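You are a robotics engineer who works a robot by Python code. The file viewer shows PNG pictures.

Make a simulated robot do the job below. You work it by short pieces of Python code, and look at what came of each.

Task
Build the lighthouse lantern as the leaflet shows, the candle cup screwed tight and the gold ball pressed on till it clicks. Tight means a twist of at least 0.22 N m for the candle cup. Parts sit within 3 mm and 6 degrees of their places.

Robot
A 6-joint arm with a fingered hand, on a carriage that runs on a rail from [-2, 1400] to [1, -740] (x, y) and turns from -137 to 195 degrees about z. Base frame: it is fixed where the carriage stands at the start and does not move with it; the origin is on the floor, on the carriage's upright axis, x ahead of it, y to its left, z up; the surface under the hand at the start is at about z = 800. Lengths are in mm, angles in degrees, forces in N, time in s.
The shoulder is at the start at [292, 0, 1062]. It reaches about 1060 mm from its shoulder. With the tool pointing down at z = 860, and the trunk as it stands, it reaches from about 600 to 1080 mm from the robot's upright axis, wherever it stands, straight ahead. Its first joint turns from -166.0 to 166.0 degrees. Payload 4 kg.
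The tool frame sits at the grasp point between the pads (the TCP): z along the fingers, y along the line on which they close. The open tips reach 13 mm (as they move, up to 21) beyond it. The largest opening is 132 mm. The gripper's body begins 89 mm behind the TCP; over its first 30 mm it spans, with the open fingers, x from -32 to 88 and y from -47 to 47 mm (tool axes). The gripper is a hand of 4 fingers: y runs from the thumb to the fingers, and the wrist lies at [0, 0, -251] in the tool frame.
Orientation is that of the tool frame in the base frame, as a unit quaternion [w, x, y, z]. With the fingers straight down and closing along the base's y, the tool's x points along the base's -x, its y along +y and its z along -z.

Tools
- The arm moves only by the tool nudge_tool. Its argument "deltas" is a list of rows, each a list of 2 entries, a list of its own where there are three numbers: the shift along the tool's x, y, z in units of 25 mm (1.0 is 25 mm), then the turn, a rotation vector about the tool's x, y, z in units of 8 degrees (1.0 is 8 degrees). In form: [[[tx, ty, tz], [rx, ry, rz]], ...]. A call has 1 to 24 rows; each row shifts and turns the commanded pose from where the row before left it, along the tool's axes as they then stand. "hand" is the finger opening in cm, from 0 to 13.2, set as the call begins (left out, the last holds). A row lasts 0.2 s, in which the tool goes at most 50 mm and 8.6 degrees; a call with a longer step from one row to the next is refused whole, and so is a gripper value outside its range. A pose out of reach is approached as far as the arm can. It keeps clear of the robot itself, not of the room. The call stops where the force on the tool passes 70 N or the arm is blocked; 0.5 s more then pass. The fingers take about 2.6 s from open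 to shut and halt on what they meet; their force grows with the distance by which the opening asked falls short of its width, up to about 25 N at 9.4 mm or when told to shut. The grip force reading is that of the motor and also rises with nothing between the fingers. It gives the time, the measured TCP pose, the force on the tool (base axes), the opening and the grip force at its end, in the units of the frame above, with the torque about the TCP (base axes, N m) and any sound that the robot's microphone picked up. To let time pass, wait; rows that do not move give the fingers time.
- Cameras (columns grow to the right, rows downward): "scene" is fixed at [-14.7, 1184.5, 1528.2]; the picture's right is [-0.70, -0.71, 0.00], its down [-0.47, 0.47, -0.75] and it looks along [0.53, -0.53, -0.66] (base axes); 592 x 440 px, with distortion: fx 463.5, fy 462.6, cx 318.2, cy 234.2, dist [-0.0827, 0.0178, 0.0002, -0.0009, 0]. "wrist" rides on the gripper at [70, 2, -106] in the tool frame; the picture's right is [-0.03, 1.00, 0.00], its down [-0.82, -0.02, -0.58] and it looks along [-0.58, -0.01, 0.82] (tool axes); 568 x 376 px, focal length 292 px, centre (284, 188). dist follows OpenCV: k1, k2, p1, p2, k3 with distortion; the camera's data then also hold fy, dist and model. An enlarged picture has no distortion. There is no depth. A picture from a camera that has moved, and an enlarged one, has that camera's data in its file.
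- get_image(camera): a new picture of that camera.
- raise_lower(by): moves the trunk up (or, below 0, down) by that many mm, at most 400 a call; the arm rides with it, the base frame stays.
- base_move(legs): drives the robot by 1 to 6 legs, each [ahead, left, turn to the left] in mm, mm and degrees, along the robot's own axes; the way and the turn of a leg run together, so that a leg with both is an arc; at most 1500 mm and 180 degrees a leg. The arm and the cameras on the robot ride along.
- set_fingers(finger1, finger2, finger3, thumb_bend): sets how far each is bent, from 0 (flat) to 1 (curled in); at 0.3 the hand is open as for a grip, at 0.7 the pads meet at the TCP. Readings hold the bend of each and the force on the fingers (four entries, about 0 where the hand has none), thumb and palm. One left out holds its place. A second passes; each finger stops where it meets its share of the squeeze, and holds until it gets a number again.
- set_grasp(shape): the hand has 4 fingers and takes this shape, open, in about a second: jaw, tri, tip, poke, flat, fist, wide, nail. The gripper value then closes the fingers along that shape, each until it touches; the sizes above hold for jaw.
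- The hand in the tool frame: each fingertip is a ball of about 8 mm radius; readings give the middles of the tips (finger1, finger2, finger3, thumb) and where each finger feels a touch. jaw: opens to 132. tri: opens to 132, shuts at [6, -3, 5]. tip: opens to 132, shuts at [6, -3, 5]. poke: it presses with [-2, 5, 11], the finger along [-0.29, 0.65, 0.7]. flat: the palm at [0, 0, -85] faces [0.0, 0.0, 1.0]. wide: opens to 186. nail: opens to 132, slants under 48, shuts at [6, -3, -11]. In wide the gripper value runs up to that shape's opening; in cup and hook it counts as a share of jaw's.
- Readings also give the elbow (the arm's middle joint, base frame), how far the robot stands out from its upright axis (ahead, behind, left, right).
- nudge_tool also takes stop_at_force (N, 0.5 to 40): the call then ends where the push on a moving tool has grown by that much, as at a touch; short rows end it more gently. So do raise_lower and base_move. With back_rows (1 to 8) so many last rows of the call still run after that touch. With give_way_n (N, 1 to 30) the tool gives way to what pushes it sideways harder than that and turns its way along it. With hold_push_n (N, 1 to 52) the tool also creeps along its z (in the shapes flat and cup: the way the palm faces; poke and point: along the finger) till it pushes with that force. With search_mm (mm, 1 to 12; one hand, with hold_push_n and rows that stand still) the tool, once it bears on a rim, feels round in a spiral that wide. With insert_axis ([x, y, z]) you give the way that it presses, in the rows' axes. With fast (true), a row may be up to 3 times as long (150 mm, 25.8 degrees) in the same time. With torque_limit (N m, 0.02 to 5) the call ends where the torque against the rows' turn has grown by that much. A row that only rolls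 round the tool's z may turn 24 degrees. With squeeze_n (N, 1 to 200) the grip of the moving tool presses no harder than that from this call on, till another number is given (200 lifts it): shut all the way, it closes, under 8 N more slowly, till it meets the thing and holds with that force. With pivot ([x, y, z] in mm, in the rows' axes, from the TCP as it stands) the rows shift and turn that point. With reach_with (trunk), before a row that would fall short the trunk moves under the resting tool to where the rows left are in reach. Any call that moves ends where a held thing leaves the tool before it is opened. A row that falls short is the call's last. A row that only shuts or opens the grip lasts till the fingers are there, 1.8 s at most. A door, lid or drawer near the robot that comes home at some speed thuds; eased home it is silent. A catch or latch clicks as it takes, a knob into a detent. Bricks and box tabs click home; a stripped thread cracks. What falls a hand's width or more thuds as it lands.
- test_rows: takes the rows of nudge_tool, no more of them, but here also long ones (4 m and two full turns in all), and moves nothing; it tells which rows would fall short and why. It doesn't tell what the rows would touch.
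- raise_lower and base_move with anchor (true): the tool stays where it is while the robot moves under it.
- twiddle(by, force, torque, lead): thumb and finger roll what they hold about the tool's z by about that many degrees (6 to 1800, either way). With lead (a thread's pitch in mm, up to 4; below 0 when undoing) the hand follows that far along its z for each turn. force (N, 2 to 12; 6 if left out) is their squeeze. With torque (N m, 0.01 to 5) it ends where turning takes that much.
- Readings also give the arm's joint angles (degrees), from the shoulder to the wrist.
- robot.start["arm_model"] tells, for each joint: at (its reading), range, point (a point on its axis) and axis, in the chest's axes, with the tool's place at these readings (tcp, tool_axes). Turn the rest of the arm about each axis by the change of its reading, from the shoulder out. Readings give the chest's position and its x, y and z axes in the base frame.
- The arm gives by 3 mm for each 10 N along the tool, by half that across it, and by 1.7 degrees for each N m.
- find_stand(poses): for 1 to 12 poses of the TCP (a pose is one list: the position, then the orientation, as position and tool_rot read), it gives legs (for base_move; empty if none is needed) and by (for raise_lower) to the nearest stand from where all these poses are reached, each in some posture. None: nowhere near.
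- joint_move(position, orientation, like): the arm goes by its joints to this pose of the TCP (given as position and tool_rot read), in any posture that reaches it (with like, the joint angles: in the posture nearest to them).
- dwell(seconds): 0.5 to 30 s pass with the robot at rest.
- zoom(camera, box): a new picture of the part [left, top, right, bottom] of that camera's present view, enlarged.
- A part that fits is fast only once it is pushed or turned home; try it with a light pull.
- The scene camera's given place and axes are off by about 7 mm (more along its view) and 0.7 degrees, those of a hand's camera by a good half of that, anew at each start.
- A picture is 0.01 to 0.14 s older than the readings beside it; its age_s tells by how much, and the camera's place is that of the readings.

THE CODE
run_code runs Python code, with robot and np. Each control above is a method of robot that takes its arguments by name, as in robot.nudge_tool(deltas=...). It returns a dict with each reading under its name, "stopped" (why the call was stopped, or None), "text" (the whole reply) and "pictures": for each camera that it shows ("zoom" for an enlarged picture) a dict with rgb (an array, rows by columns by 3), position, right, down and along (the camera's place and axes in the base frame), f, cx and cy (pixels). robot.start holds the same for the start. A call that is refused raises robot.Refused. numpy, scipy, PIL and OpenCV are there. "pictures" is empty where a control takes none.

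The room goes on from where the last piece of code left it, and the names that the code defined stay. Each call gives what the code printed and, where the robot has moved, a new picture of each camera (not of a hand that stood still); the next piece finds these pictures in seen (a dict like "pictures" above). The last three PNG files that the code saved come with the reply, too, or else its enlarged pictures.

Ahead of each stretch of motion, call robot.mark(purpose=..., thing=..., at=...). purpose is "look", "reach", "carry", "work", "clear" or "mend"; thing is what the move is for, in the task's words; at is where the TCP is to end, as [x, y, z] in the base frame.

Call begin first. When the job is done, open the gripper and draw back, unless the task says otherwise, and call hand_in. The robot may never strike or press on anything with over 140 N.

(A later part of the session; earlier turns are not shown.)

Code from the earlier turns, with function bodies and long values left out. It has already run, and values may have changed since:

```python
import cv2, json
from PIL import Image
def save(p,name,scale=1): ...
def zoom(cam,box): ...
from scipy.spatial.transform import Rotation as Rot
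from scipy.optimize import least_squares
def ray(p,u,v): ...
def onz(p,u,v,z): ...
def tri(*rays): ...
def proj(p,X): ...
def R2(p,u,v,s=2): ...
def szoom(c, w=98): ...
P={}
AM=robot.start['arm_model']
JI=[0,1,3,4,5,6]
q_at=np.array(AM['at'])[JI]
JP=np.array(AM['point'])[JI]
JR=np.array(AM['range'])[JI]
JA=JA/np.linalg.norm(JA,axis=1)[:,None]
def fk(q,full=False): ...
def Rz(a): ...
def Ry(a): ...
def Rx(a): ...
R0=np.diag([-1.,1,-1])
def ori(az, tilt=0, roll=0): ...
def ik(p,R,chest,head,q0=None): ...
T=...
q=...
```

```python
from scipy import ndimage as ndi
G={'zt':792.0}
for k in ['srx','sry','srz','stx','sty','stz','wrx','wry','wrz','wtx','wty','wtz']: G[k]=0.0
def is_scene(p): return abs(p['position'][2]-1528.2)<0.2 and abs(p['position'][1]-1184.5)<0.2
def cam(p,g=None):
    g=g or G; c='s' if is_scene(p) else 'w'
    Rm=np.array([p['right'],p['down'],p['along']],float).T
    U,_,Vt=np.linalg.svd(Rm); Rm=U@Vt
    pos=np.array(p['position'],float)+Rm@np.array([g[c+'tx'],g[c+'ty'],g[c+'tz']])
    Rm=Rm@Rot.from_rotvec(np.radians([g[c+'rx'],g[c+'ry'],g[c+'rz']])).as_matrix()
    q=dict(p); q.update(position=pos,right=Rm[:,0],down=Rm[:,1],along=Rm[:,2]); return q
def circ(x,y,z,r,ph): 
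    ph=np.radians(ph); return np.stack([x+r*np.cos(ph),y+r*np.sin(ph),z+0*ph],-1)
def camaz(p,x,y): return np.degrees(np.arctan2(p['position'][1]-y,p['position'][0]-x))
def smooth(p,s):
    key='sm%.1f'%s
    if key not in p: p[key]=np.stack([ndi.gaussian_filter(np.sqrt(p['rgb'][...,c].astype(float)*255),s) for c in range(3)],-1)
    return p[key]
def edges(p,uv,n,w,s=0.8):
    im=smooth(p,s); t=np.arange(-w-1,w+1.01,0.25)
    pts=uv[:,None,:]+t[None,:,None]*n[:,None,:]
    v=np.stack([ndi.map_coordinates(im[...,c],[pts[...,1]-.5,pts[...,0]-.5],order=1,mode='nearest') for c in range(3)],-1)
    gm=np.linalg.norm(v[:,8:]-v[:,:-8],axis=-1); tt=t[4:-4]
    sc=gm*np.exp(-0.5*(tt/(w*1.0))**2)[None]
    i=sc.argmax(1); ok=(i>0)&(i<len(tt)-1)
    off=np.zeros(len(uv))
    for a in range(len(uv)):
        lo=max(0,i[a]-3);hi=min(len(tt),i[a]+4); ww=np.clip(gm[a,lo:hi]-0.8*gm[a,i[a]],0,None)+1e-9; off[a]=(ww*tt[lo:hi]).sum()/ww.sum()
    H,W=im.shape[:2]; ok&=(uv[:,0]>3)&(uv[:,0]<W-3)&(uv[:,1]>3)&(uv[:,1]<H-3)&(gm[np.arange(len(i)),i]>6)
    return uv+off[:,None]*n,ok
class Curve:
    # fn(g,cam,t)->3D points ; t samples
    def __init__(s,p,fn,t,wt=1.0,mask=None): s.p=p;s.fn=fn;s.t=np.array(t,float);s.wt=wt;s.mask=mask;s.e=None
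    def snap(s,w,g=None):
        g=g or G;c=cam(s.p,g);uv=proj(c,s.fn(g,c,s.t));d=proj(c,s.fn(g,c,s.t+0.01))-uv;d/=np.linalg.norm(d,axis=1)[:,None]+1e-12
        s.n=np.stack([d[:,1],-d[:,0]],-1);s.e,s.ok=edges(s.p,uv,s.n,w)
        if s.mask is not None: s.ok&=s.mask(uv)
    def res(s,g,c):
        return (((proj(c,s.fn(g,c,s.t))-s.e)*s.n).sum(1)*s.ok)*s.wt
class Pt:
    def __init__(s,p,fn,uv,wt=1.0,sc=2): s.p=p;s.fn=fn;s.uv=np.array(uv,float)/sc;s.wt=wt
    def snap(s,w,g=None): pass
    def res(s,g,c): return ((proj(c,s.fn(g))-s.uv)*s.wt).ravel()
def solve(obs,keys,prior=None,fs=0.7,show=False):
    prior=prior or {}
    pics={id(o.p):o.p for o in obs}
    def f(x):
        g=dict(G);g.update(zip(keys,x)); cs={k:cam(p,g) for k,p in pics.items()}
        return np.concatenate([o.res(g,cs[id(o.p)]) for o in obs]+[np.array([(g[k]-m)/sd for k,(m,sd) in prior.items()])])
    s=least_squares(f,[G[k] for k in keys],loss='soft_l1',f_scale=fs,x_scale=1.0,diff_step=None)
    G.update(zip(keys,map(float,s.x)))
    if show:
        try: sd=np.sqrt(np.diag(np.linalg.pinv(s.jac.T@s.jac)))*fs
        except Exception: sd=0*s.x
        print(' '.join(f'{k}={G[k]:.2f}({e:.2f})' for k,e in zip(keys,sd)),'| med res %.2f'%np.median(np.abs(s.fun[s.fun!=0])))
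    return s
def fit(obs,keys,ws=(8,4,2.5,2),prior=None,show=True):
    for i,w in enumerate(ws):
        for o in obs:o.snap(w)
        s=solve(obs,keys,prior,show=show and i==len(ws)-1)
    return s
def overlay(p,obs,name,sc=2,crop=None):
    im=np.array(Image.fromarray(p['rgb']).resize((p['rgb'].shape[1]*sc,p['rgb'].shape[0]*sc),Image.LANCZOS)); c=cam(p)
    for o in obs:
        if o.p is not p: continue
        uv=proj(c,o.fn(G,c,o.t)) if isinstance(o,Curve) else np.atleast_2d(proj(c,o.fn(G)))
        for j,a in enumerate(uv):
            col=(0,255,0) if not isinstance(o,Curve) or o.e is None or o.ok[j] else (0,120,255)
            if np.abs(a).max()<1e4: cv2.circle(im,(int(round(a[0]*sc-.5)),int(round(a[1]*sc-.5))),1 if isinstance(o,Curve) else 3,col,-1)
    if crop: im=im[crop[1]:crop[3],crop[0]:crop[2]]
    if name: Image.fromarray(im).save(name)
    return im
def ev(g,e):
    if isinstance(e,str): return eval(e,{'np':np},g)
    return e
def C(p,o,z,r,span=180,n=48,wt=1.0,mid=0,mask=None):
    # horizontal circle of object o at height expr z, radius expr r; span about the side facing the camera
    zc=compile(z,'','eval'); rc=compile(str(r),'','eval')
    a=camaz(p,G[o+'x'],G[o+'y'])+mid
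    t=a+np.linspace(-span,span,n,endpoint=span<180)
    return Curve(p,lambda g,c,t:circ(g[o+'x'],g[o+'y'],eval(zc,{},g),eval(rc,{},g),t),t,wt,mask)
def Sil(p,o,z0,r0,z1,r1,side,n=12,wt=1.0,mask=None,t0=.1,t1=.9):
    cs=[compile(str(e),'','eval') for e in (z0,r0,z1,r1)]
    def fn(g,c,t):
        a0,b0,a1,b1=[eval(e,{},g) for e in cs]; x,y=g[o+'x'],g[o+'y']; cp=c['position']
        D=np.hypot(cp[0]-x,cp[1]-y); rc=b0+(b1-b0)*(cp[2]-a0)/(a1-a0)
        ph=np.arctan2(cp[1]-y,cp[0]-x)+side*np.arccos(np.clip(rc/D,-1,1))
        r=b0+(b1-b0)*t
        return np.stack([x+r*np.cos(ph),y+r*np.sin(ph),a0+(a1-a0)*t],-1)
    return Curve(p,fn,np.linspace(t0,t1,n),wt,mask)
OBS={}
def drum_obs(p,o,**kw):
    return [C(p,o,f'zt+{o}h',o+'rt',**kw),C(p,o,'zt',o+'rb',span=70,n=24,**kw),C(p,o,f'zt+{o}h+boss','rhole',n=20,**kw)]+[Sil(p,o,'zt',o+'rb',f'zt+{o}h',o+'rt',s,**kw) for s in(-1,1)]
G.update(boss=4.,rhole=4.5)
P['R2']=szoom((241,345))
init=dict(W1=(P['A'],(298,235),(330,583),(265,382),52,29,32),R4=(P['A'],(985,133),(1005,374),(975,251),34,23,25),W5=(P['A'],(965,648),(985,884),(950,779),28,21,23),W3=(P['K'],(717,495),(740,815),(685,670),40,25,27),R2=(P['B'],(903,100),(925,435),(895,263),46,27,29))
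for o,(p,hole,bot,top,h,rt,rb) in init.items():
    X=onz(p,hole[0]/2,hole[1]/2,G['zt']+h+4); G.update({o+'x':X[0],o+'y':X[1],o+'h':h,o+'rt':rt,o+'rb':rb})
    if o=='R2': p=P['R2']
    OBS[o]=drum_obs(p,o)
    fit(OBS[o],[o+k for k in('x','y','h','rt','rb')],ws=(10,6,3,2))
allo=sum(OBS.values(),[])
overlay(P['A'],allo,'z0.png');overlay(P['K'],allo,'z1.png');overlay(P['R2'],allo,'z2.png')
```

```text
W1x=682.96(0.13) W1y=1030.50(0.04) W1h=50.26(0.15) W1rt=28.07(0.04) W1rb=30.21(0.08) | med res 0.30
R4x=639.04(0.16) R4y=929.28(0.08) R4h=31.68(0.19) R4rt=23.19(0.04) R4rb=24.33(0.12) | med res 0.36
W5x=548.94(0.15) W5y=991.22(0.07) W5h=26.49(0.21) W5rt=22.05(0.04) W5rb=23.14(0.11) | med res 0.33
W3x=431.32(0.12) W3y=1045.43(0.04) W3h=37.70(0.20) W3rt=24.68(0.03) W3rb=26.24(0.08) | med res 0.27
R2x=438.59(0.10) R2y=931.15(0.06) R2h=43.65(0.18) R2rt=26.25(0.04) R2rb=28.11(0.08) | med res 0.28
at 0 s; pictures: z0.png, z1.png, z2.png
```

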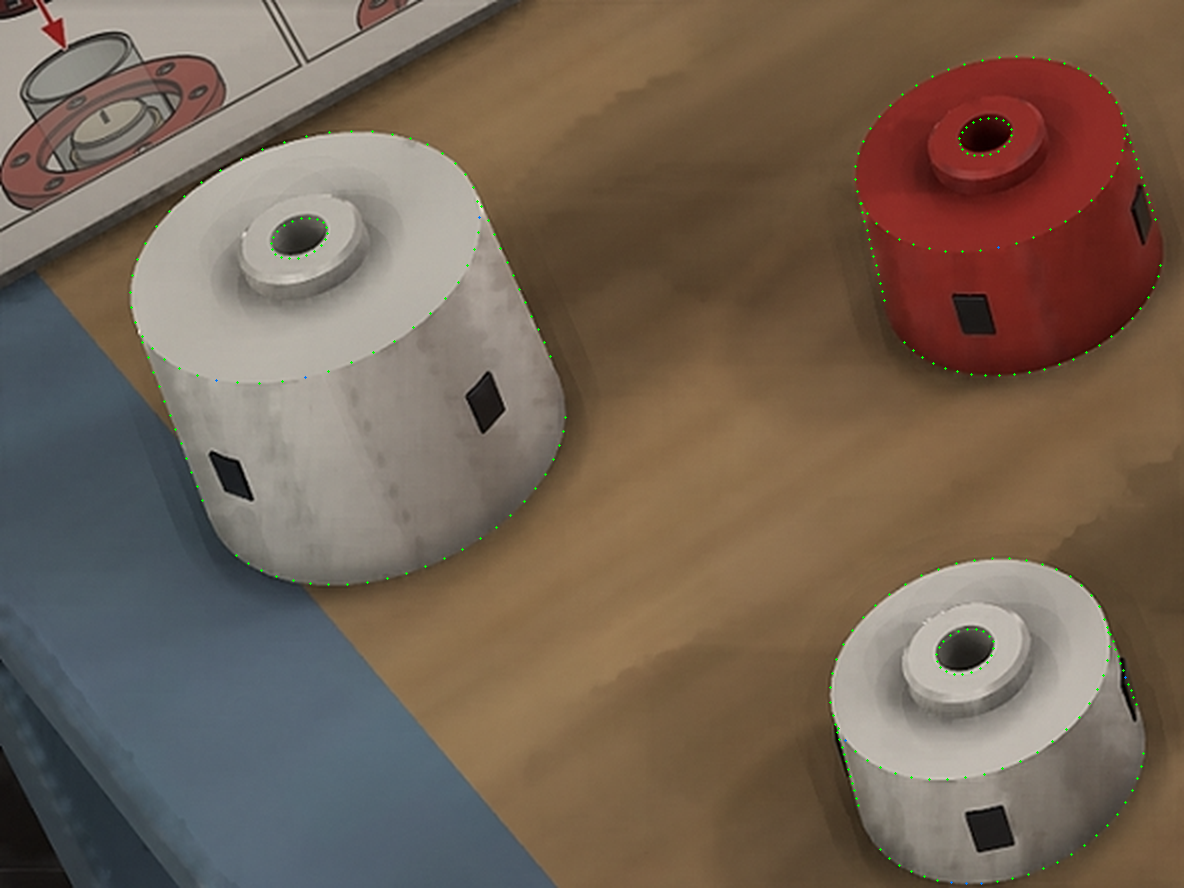

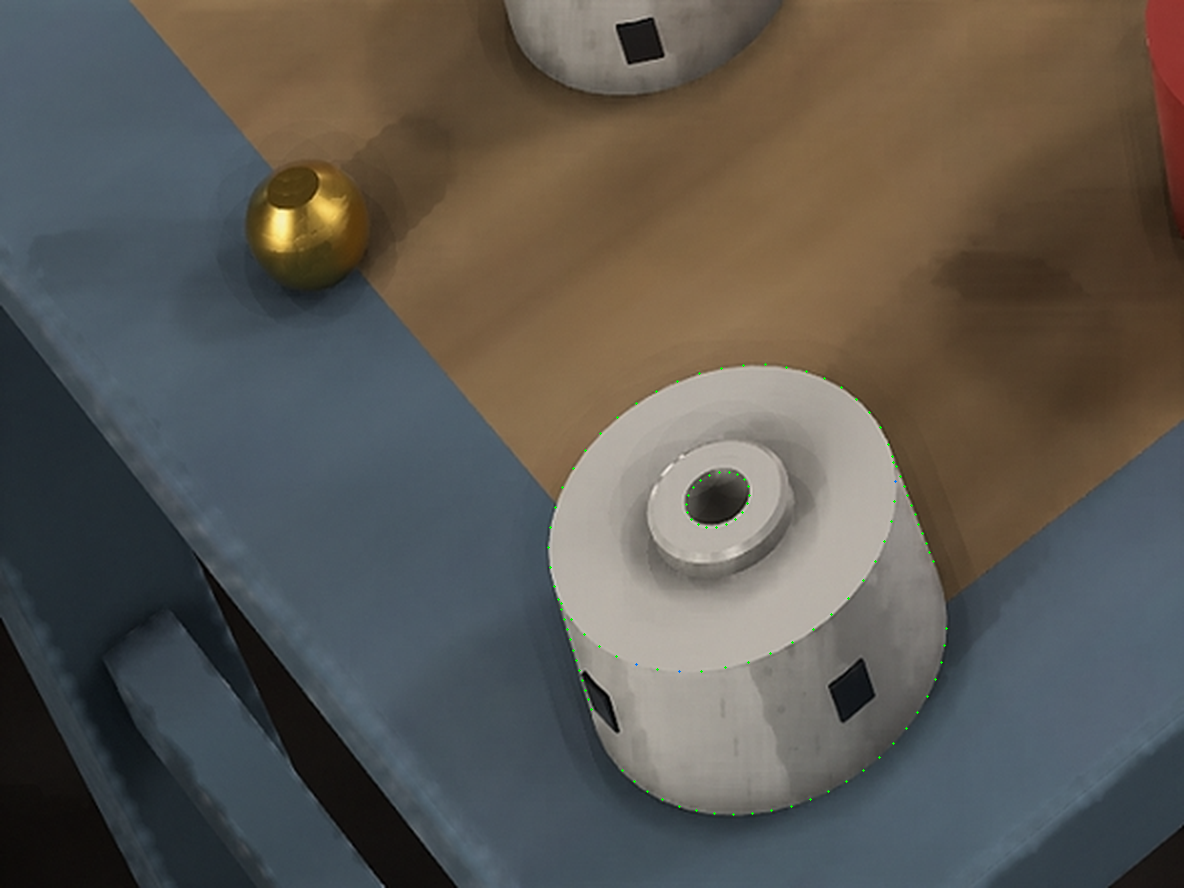

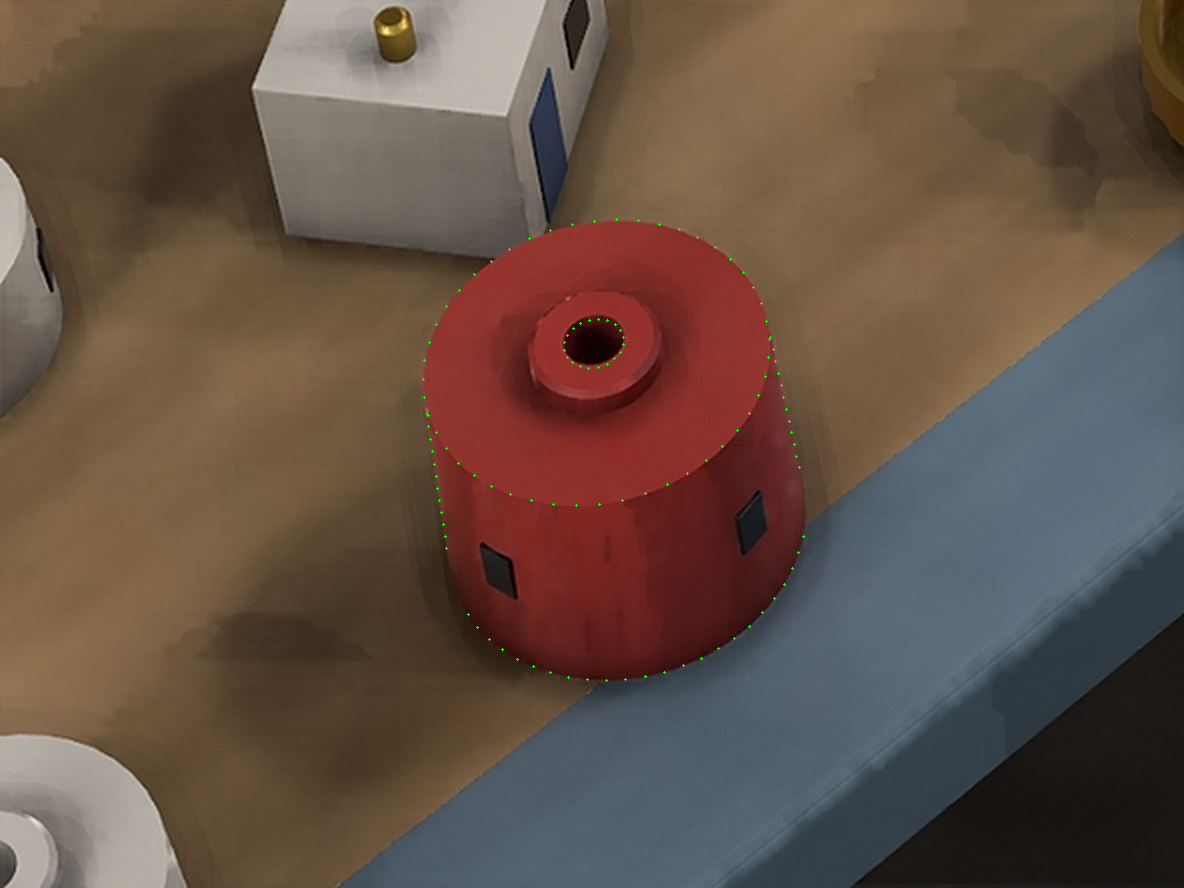

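```python
G['boss']=5.
fit(allo,['boss','rhole']+[o+k for o in init for k in('x','y','h','rt','rb')],ws=(2,2))
def seed(o,p,u,v,z,**kw):
    X=onz(cam(p),u/2,v/2,G['zt']+z); G[o+'x'],G[o+'y']=X[:2]; G.update({o+k:float(v) for k,v in kw.items()})
def holefn(o,k,z):
    zc=compile(z,'','eval')
    return lambda g: circ(g[o+'x'],g[o+'y'],eval(zc,{},g),g['Rh'],np.array(g[o+'a']+60.*k))
def HoleC(p,o,k,z,r,n=12,wt=1.0):
    f=holefn(o,k,z)
    def fn(g,c,t):
        X=f(g); return circ(X[0],X[1],X[2],ev(g,r),t)
    return Curve(p,fn,np.linspace(0,360,n,endpoint=False),wt)
# gallery
p=P['D']; seed('gal',p,342,451,22,h=12,r=56,bh=10,br=24); G['Rh']=46.
X=onz(p,380/2,660/2,G['zt']+12); G['gala']=np.degrees(np.arctan2(X[1]-G['galy'],X[0]-G['galx']))
gpts=[(380,660),(579,536),(543,375),(320,334),(122,448),(147,614)]
o1=[Pt(p,holefn('gal',k,'zt+galh'),uv,2) for k,uv in enumerate(gpts)]+[Pt(p,lambda g:np.array([g['galx'],g['galy'],g['zt']+g['galh']+g['galbh']]),(342,451),2)]
solve(o1,['galx','galy','gala','Rh','galbh'],show=True)
OBS['gal']=o1+[C(p,'gal','zt+galh','galr',n=72),C(p,'gal','zt','galr',span=70,n=36),C(p,'gal','zt+galh','galbr',span=60,n=16)]
fit(OBS['gal'],['galx','galy','gala','Rh','galbh','galh','galr','galbr'])
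# ring
seed('ring',p,850,165,8,h=8,r=56,ri=34)
rpts=[(895,307),(1067,200),(1018,61),(805,25),(636,124),(676,267)]
X=onz(p,895/2,307/2,G['zt']+8); G['ringa']=np.degrees(np.arctan2(X[1]-G['ringy'],X[0]-G['ringx']))
o1=[Pt(p,holefn('ring',k,'zt+ringh'),uv,2) for k,uv in enumerate(rpts) if k!=3]
solve(o1,['ringx','ringy','ringa'],show=True)
OBS['ring']=o1+[C(p,'ring','zt+ringh','ringr',n=72),C(p,'ring','zt','ringr',span=70,n=36),C(p,'ring','zt+ringh','ringri',span=70,n=30)]
fit(OBS['ring'],['ringx','ringy','ringa','ringh','ringr','ringri'])
p=P['E']; seed('cup',p,874,560,22,h=22,r=22,rb=20)
OBS['cup']=[C(p,'cup','zt+cuph','cupr'),C(p,'cup','zt','cuprb',span=50,n=20)]
fit(OBS['cup'],['cupx','cupy','cuph','cupr'])
seed('can',p,997,147,16,h=16,r=18.5)
OBS['can']=[C(p,'can','zt+canh-0.5','canr',span=90,mid=180,n=30),C(p,'can','zt','canr',span=70,n=24)]+[Sil(p,'can','zt','canr','zt+canh','canr',s,n=6) for s in(-1,1)]+[Pt(p,lambda g:np.array([g['canx'],g['cany'],g['zt']+g['canh']]),(997,144),2)]
fit(OBS['can'],['canx','cany','canh','canr'])
def vert(o,p,bot,top,z0,pt=None):
    pt=pt or p
    X=onz(cam(p),bot[0]/2,bot[1]/2,G['zt']+z0); G[o+'x'],G[o+'y']=X[:2]
    Y,e=tri(R2(cam(pt),*top),(X,np.array([0,0,1.]))); print(o,X,'top',Y[2]-G['zt'],e); return Y[2]-G['zt']
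# base height from its near corner
vert('bc',P['I'],(338,724),(343,628),0)
vert('rod',P['F'],(529,689),(570,226),24,P['G'])
vert('pg1',P['F'],(801,476),(805,441),24); vert('pg2',P['F'],(873,420),(876,385),24)
vert('p1',P['I'],(830,597),(855,410),0); vert('p2',P['G'],(810,738),(825,566),0); vert('p3',P['G'],(484,440),(490,271),0); vert('p4',P['G'],(142,621),(140,449),0)
vert('p5',P['J'],(345,439),(333,263),0); vert('p6',P['J'],(314,686),(302,503),0)
vert('hc',P['C'],(714,709),(680,565),0)
vert('rc',P['E'],(397,467),(394,432),0)
for uv in [(680,565),(935,591),(1012,364),(767,339),(824,526),(870,402)]: print('house',onz(P['C'],uv[0]/2,uv[1]/2,G['zt']+36))
for uv in [(394,432),(645,270),(214,271)]: print('roof',onz(P['E'],uv[0]/2,uv[1]/2,G['zt']+8))
for uv in [(338,724),(1010,155)]: print('base',onz(P['I'],uv[0]/2,uv[1]/2,G['zt']))
print('base',onz(P['F'],25/2,815/2,G['zt']))
allo=sum(OBS.values(),[])
overlay(P['D'],allo,'z0.png');overlay(P['E'],allo,'z1.png')
```

```text
boss=5.07(0.06) rhole=4.54(0.03) W1x=682.96(0.13) W1y=1030.49(0.04) W1h=50.05(0.14) W1rt=28.08(0.04) W1rb=30.21(0.09) R4x=639.04(0.16) R4y=929.26(0.07) R4h=31.49(0.18) R4rt=23.19(0.04) R4rb=24.33(0.12) W5x=548.95(0.15) W5y=991.20(0.07) W5h=26.27(0.20) W5rt=22.05(0.04) W5rb=23.15(0.11) W3x=431.33(0.12) W3y=1045.43(0.04) W3h=37.49(0.19) W3rt=24.68(0.03) W3rb=26.25(0.08) R2x=438.59(0.10) R2y=931.13(0.06) R2h=43.46(0.17) R2rt=26.25(0.03) R2rb=28.11(0.08) | med res 0.16
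galx=658.29(0.10) galy=783.60(0.08) gala=150.01(0.10) Rh=46.37(0.08) galbh=10.56(0.20) | med res 0.42
galx=660.36(0.09) galy=782.32(0.06) gala=149.95(0.10) Rh=46.53(0.09) galbh=10.37(0.19) galh=9.97(0.11) galr=56.50(0.05) galbr=24.46(0.11) | med res 0.23
ringx=668.67(0.16) ringy=649.98(0.18) ringa=150.19(0.18) | med res 1.18
ringx=668.76(0.09) ringy=649.69(0.08) ringa=150.07(0.17) ringh=7.83(0.11) ringr=56.02(0.05) ringri=36.66(0.09) | med res 0.23
cupx=427.28(0.07) cupy=800.52(0.07) cuph=20.84(0.13) cupr=19.82(0.04) | med res 0.23
canx=482.81(0.11) cany=718.73(0.10) canh=18.88(0.21) canr=18.78(0.07) | med res 0.28
bc [445.6 647.9 792. ] top 24.900738175502852 [0.01, 0.01]
rod [520.2 582.5 816. ] top 248.26140952278865 [0.01, 0.01]
pg1 [526.  496.3 816. ] top 33.1000897204234 [0.11, 0.11]
pg2 [527.5 472.3 816. ] top 33.10398682841162 [0.02, 0.02]
p1 [403.  558.3 792. ] top 47.91286199681497 [0.02, 0.02]
p2 [607.3 397.1 792. ] top 46.34259471428675 [0.13, 0.13]
p3 [740.8 362.  792. ] top 46.82863102495321 [0.1, 0.1]
p4 [744.6 471.7 792. ] top 46.789966985239175 [0.13, 0.13]
p5 [731.4 585.5 792. ] top 46.686348645901035 [0.03, 0.03]
p6 [673.7 644.4 792. ] top 47.68198191513193 [0.21, 0.21]
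hc [523.6 936.1 792. ] top 37.5385303985463 [0.05, 0.05]
rc [513.9 833.2 792. ] top 9.13261842456734 [0.13, 0.13]
house [524.7 935.4 828. ]
house [491.6 909.5 828. ]
house [520.8 871.6 828. ]
house [554.1 897.3 828. ]
house [514.9 914.2 828. ]
house [530.9 893.3 828. ]
roof [514.5 832.4 800. ]
roof [512.3 777.2 800. ]
roof [565.8 831.4 800. ]
base [445.5 647.9 792. ]
base [457.9 432.4 792. ]
base [582.  658.8 792. ]
at 0 s; pictures: z0.png, z1.png
```

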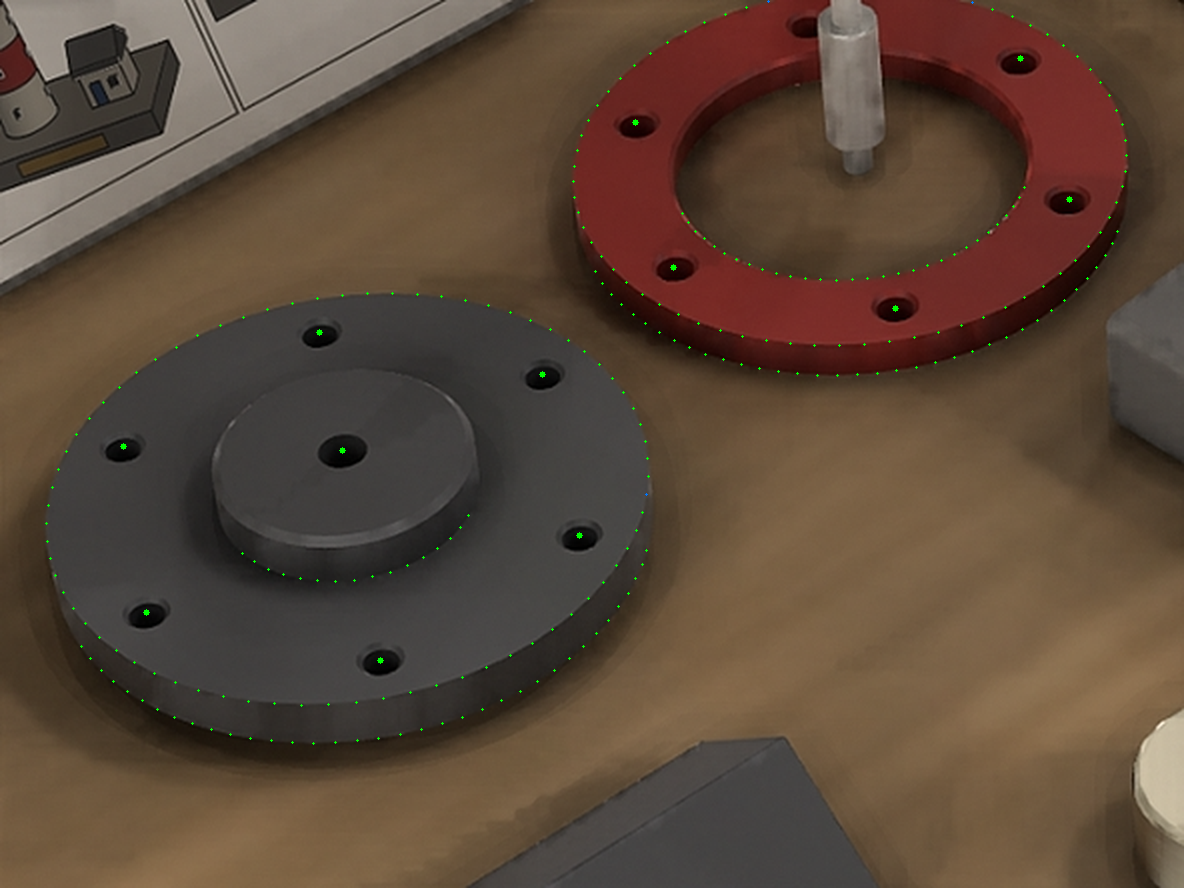

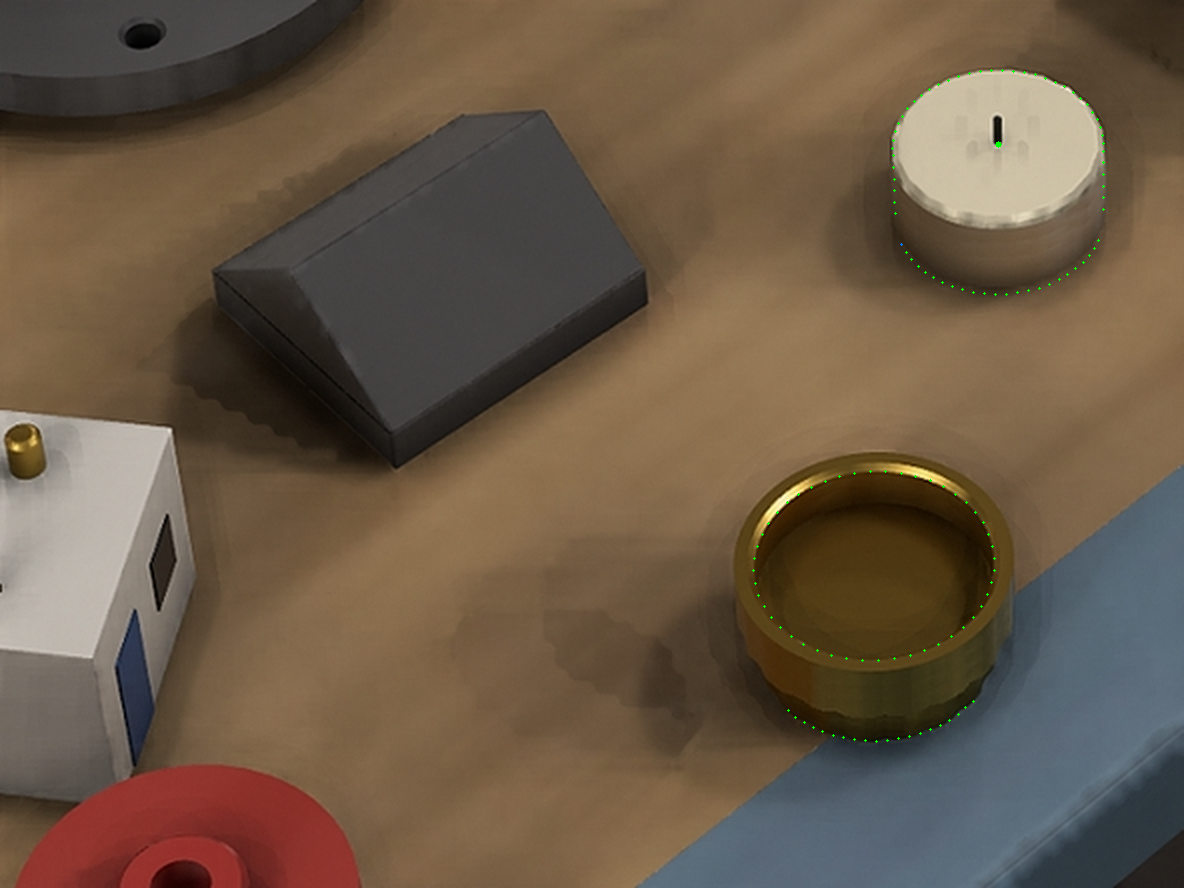

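```python
def winang(p,o,u,v,sc=2):
    c,d=R2(cam(p),u,v,sc); r=(G[o+'rt']+G[o+'rb'])/2+0.5
    oc=c[:2]-[G[o+'x'],G[o+'y']]; a=d[:2]@d[:2]; b=2*oc@d[:2]; cc=oc@oc-r*r
    t=(-b-np.sqrt(b*b-4*a*cc))/2/a; X=c+t*d
    return round(np.degrees(np.arctan2(X[1]-G[o+'y'],X[0]-G[o+'x']))%90,1),round(X[2]-G['zt'],1)
for o,p,uvs in [('W1',P['A'],[(231,475),(486,402)]),('R2',P['R2'],[(498,570),(751,522)]),('W3',P['K'],[(852,691),(601,702)]),('R4',P['A'],[(974,314),(1142,214)]),('W5',P['A'],[(990,828)])]:
    print(o,[winang(p,o,*uv) for uv in uvs])
def best(p,R,chest,h):
    w=Rz(-h)@(np.array(p,float)+R@np.array([0,0,-251.])-chest); a=-np.degrees(np.arctan2(w[1],w[0]))
    Rc=Rz(-h)@R; xa=np.degrees(np.arctan2(-Rc[1,0],-Rc[0,0]))
    return ik(p,R,chest,h,np.array([a,15,100,0,50,np.clip(-90-a-xa,-170,170)]))
T=dict(W1=((683,1031,825),45,28),W3=((431,1045,820),45,28),R2=((438,931,820),45,28),rodlo=((520,583,850),20,28),rodhi=((520,583,1080),20,28),gal=((660,782,805),0,0),cup=((427,800,808),20,0),top=((520,583,1180),0,0),
 p1=((403,558,830),0,0),p3=((741,362,830),0,0),glass=((592,310,855),0,0),cap=((460,338,808),0,0),ball=((540,1057,808),45,0),house=((527,484,850),90,20))
for y,h,dz in [(250,75,0),(250,75,-120),(250,75,-220),(300,90,-150)]:
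    chest=np.array([292.5*np.cos(np.radians(h)),y+292.5*np.sin(np.radians(h)),1062+dz]); print('stand',y,h,chest)
    for k,(p,az,t) in T.items():
        q,e=best(p,ori(az,t),chest,h); print('  ',k,q,round(e,1))
```

```text
W1 [(np.float64(24.3), np.float64(26.2)), (np.float64(22.4), np.float64(25.7))]
R2 [(np.float64(13.9), np.float64(23.0)), (np.float64(12.2), np.float64(23.0))]
W3 [(np.float64(2.5), np.float64(19.6)), (np.float64(5.3), np.float64(20.7))]
R4 [(np.float64(44.2), np.float64(16.5)), (np.float64(43.2), np.float64(16.4))]
W5 [(np.float64(59.6), np.float64(14.1))]
stand 250 75 [  75.7  532.5 1062. ]
   W1 [  36.6   54.4   79.1    9.6   18.9 -104.9] 0.0
   W3 [ 17.4  40.1 113.3 -98.3   6.   19.5] 0.0
   R2 [ 26.5  34.3 128.6   8.6 -11.  -95.4] 0.0
   rodlo [  70.8   23.1  136.4   67.6    4.8 -172. ] 33.3
   rodhi [  73.3   -4.8  130.4   17.8   28.8 -121.9] 0.0
   gal [ 51.9  49.9  87.2  -0.   42.9 -66.9] 0.0
   cup [ 37.7  33.3 125.2  -0.   21.5 -72.7] 0.0
   top [ 68.5   4.4  99.3   0.   76.3 -83.5] 0.0
   p1 [ 70.6  22.8 143.7  -0.   13.6 -85.6] 0.0
   p3 [  89.4   53.7   74.2    0.    52.1 -104.4] 0.0
   glass [  98.3   38.   102.6    0.    39.4 -113.3] 0.0
   cap [ 101.8   32.6  127.    -0.    20.4 -116.8] 0.0
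   ball [ 26.5  57.3  70.4  -0.   52.3 -86.5] 0.0
   house [  78.6   28.5  124.4   -3.6   25.4 -172. ] 81.9
stand 250 75 [ 75.7 532.5 942. ]
   W1 [  36.6   45.1   77.     6.2   30.2 -101.2] 0.0
   W3 [ 17.4  27.5 111.6 -23.8  14.7 -55.7] 0.0
   R2 [ 26.5  19.  126.7 -14.5   6.6 -72.5] 0.0
   rodlo [  73.3    6.4  139.    47.7   11.5 -153.4] 0.0
   rodhi [  73.3  -10.7  116.5   11.4   47.9 -114. ] 0.0
   gal [ 51.9  40.3  84.8   0.   54.9 -66.9] 0.0
   cup [ 37.7  19.1 122.5   0.   38.3 -72.7] 0.0
   top [ 68.5   4.8  80.5  -0.   94.6 -83.5] 0.0
   p1 [ 70.6   4.6 139.2  -0.   36.1 -85.6] 0.0
   p3 [  89.4   45.6   70.3   -0.    64.1 -104.4] 0.0
   glass [  98.3   28.2   98.1   -0.    53.7 -113.3] 0.0
   cap [ 101.8   18.1  124.3    0.    37.6 -116.8] 0.0
   ball [ 26.5  48.9  67.5   0.   63.6 -86.5] 0.0
   house [  79.    16.1  118.7    0.8   44.7 -172. ] 82.9
stand 250 75 [ 75.7 532.5 842. ]
   W1 [ 36.6  39.8  70.8   4.7  41.6 -99.3] 0.0
   W3 [ 17.4  19.5 106.2 -12.8  27.5 -67.4] 0.0
   R2 [ 26.5   9.2 121.   -4.4  21.9 -82.8] 0.0
   rodlo [  73.3   -4.   131.3   18.8   27.2 -123.1] 0.0
   rodhi [  73.3  -11.2  101.8    9.5   63.  -110.6] 0.0
   gal [ 51.9  34.7  78.6  -0.   66.8 -66.9] 0.0
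   cup [ 37.7  10.4 116.3  -0.   53.3 -72.7] 0.0
   top [ 68.5  10.2  57.7  -0.  112.2 -83.5] 0.0
   p1 [ 70.6  -5.5 131.1   0.   54.4 -85.6] 0.0
   p3 [  89.4   41.7   62.    -0.    76.3 -104.4] 0.0
   glass [  98.3   22.7   90.5   -0.    66.8 -113.3] 0.0
   cap [ 101.8    9.1  118.    -0.    52.9 -116.8] 0.0
   ball [ 26.5  44.7  59.9  -0.   75.4 -86.5] 0.0
   house [  80.1    9.3  110.3    3.9   60.5 -172. ] 81.4
stand 300 90 [  0.  592.5 912. ]
   W1 [  59.4   47.4   67.6   10.8   38.2 -111.3] 0.0
   W3 [ 43.3  24.7 110.5  -2.8  16.8 -85.8] 0.0
   R2 [  54.3   17.4  122.7   19.7   13.  -117.5] 0.0
   rodlo [  96.9   11.8  125.1   35.5   21.5 -147.7] 0.0
   rodhi [  96.9   -0.6  101.9   15.2   54.3 -123.2] 0.0
   gal [ 74.   45.4  70.   -0.   64.6 -74. ] 0.0
   cup [ 64.1  19.8 115.4   0.   44.9 -84.1] 0.0
   top [ 91.   17.2  59.4  -0.  103.4 -91. ] 0.0
   p1 [ 94.9  10.  125.7   0.   44.3 -94.9] 0.0
   p3 [ 107.3   63.9   29.3   -0.    86.8 -107.3] 0.0
   glass [ 115.5   38.5   75.     0.    66.6 -115.5] 0.0
   cap [ 119.    25.3  106.2   -0.    48.6 -119. ] 0.0
   ball [ 49.3  49.3  62.    0.   68.7 -94.3] 0.0
   house [  99.3   23.8  101.2    0.1   55.3 -172. ] 94.7
at 0 s; pictures: none, as the robot has not moved
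```

```python
import time
ST={'last':robot.start}
def pose(r=None):
    r=r or ST['last']; w,x,y,z=r['tool_rot']; return np.array(r['position'],float),Rot.from_quat([x,y,z,w]).as_matrix()
def azt(R):
    # inverse of ori: az, tilt, roll
    a,r,t=Rot.from_matrix(R@R0.T).as_euler('ZXY',degrees=True); return np.array([a,-t,r])
def rep(r,tips=False):
    ST['last']=r; p,R=pose(r)
    extra=[l for l in r['text'].split('\n') if l and not any(l.startswith(k) for k in ('t:','position','tool_rot','contact_force','wrist_torque','width','gripper_force','shape','bend','finger forces','fingertips','joint angles','elbow','trunk travel','robot x','stands out','chest'))]
    print('t',r['t'],'p',p,'ori',azt(R),'F',r['contact_force'],'T',r['wrist_torque'],'w',r['width'],'g',r['gripper_force'],'ff',r['finger forces'],'q',np.array(r['joint angles'])[JI],'stop',r['stopped'],extra)
    if tips: print('  tips',r['fingertips'],r['bend'])
    return r
robot.mark(purpose='reach',thing='largest white drum',at=[668,579,1088])
r=rep(robot.base_move(legs=[[0,240,0]])); print(r['robot x, y, heading'],r['chest position'])
V={}
V['b1']=robot.get_image(camera='wrist')['pictures']['wrist']; save(V['b1'],'z0.png',2)
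```

```text
t 1.9 p [ 667.7  580.3 1087.8] ori [-0.   0.1  0. ] F [0.5, 0.3, -0.4] T [0.01, 0.0, 0.01] w 131.7 g 0.1 ff [0.0, 0.0, 0.0, 0.0, 0.0, 0.1] q [-42.1  15.  100.1   0.   64.9 -47.9] stop None []
[-1.4, 246.0, -0.1] [292.9, 241.0, 1061.9]
at 2 s; pictures: scene, wrist, z0.png
```

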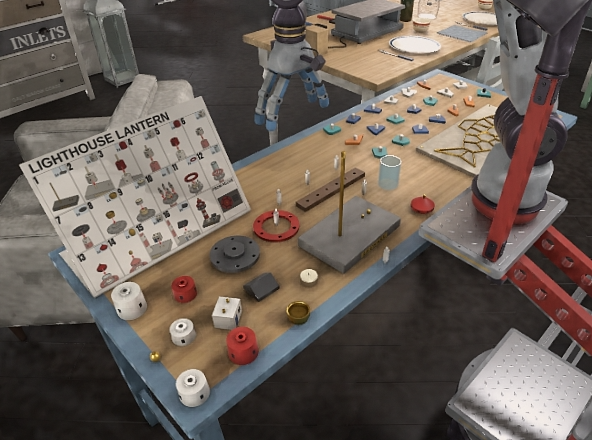

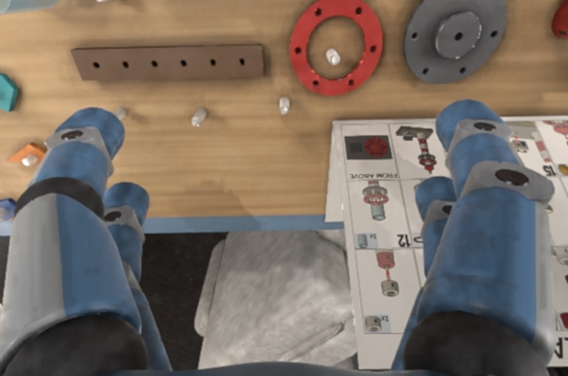

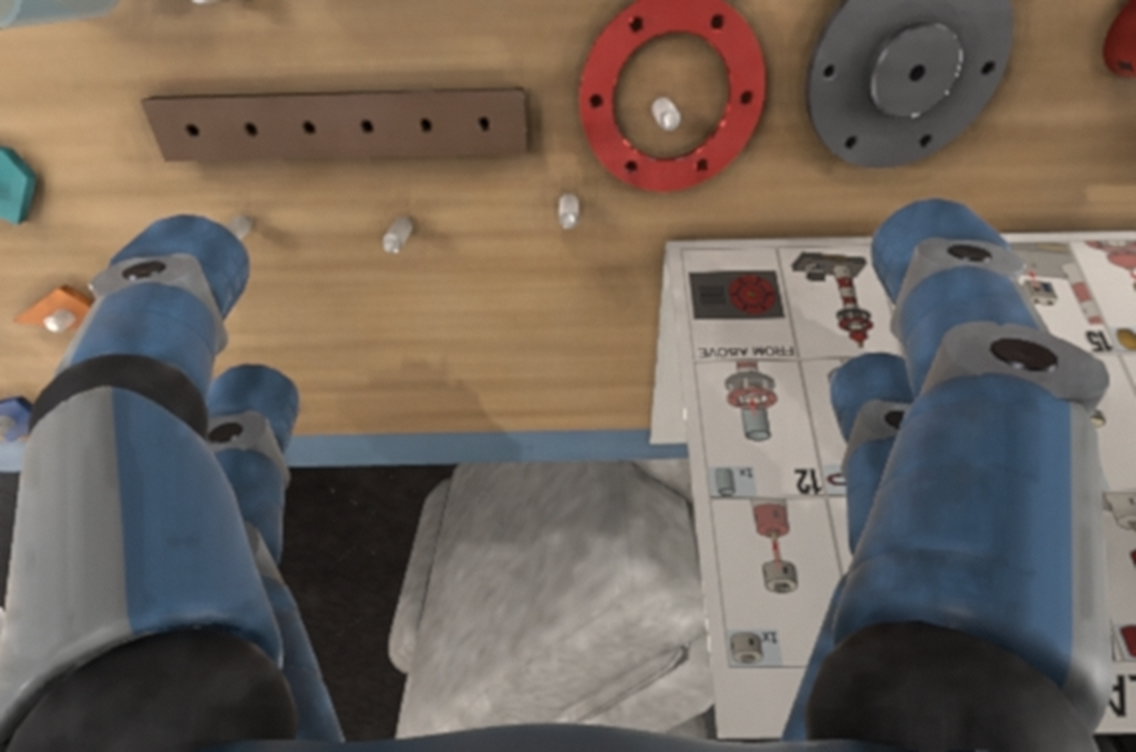

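```python
V['b1L']=zoom('wrist',[60,0,290,152]); V['b1R']=zoom('wrist',[280,0,510,152])
V['b1S']=szoom((292,100),110); V['b1pose']=ST['last']
save(V['b1R'],'z0.png',2); save(V['b1S'],'z1.png',2)
r=rep(robot.base_move(legs=[[0,0,80]],anchor=True)); print(r['robot x, y, heading'],r['chest position'])
```

```text
t 13.4 p [ 672.1  570.6 1085.5] ori [-0.6  0.1  0. ] F [-0.1, 0.5, -0.9] T [-0.01, -0.01, 0.0] w 131.7 g 0.1 ff [0.0, 0.1, 0.0, 0.0, 0.0, 0.1] q [ 75.3  30.1  76.8   0.   73.  -85.5] stop None []
[-1.0, 239.5, 78.9] [53.7, 528.4, 1063.9]
at 13 s; pictures: scene, wrist, z0.png, z1.png
```

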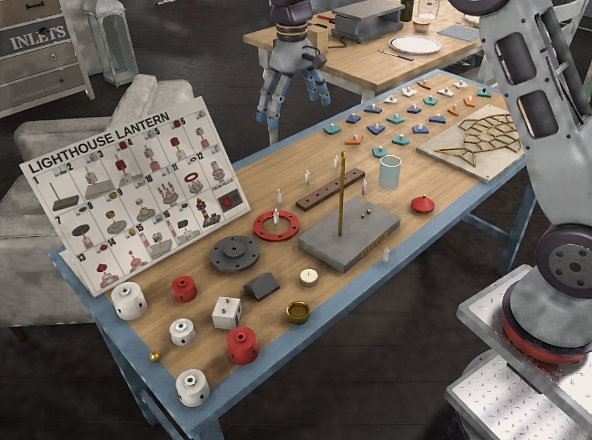

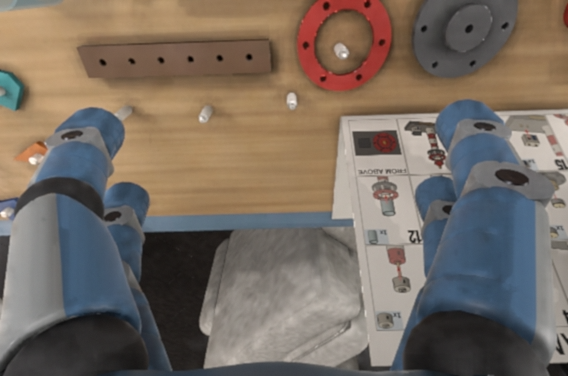

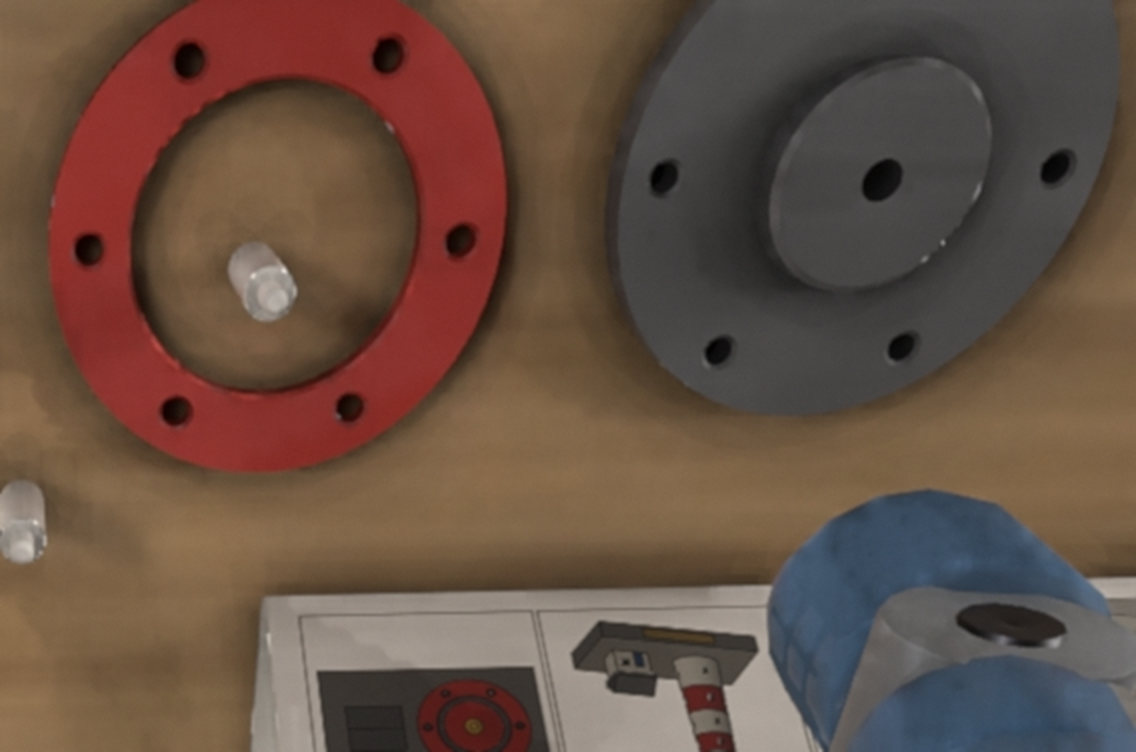

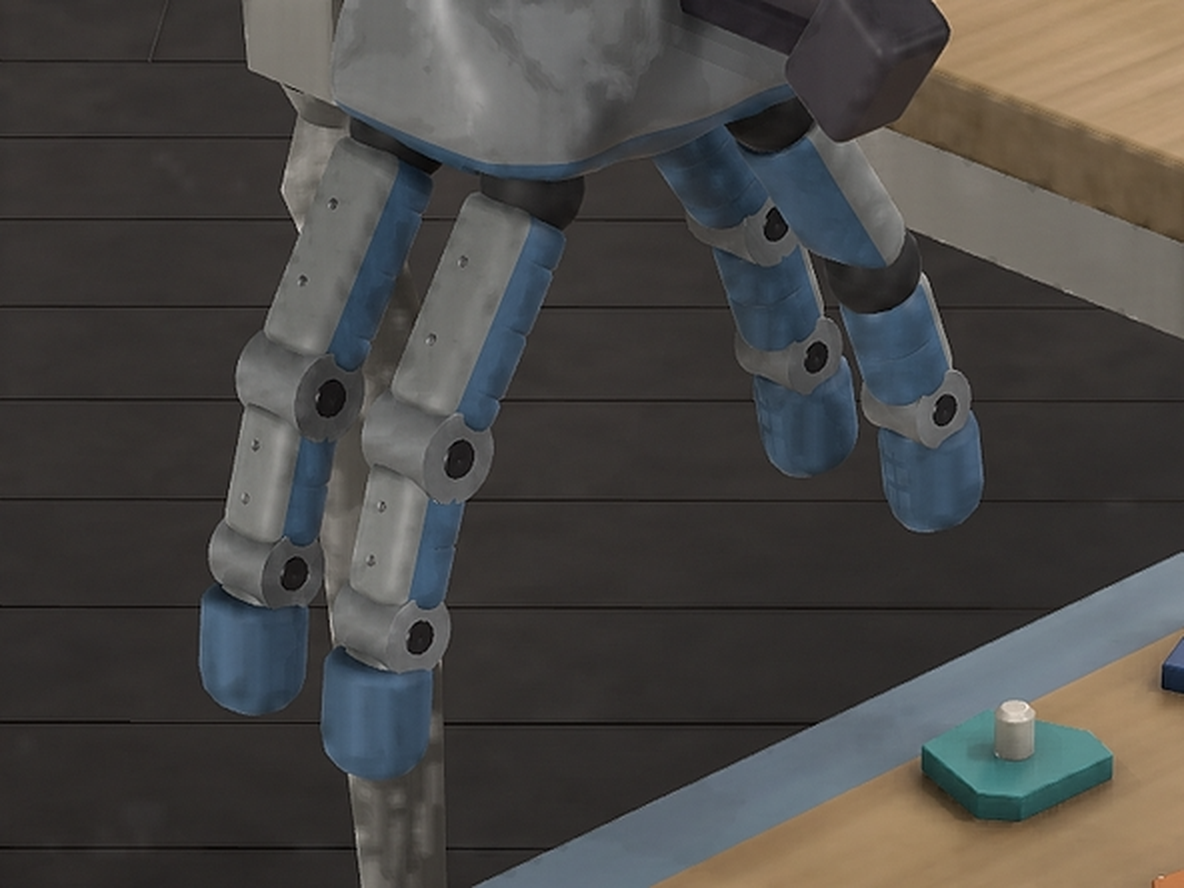

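```python
V['b2L']=zoom('wrist',[60,0,290,152]); V['b2R']=zoom('wrist',[280,0,510,152])
r=rep(robot.raise_lower(by=-170,anchor=True)); print(r['robot x, y, heading'],r['chest position'],r['chest axes'],r['trunk travel left (down, up)'])
V['b3L']=zoom('wrist',[60,0,290,152]); V['b3R']=zoom('wrist',[280,0,510,152])
V['b3S']=szoom((292,100),110); V['b3pose']=ST['last']
```

```text
t 16.6 p [ 671.1  571.  1087.2] ori [-0.6  0.2  0. ] F [-0.5, 0.1, -0.4] T [-0.04, -0.02, -0.01] w 131.7 g 0.0 ff [0.1, 0.0, 0.1, 0.1, 0.0, 0.0] q [ 77.8  30.   51.    0.   98.7 -88. ] stop None []
[-1.0, 239.5, 78.9] [59.3, 555.3, 893.8] [[0.1867, 0.9824, 0.0], [-0.9824, 0.1867, 0.0], [0.0, 0.0, 1.0]] [-208.0, 420.0]
at 17 s; pictures: scene, wrist, 041_zoom.png, 042_zoom.png, 043_zoom.png
```

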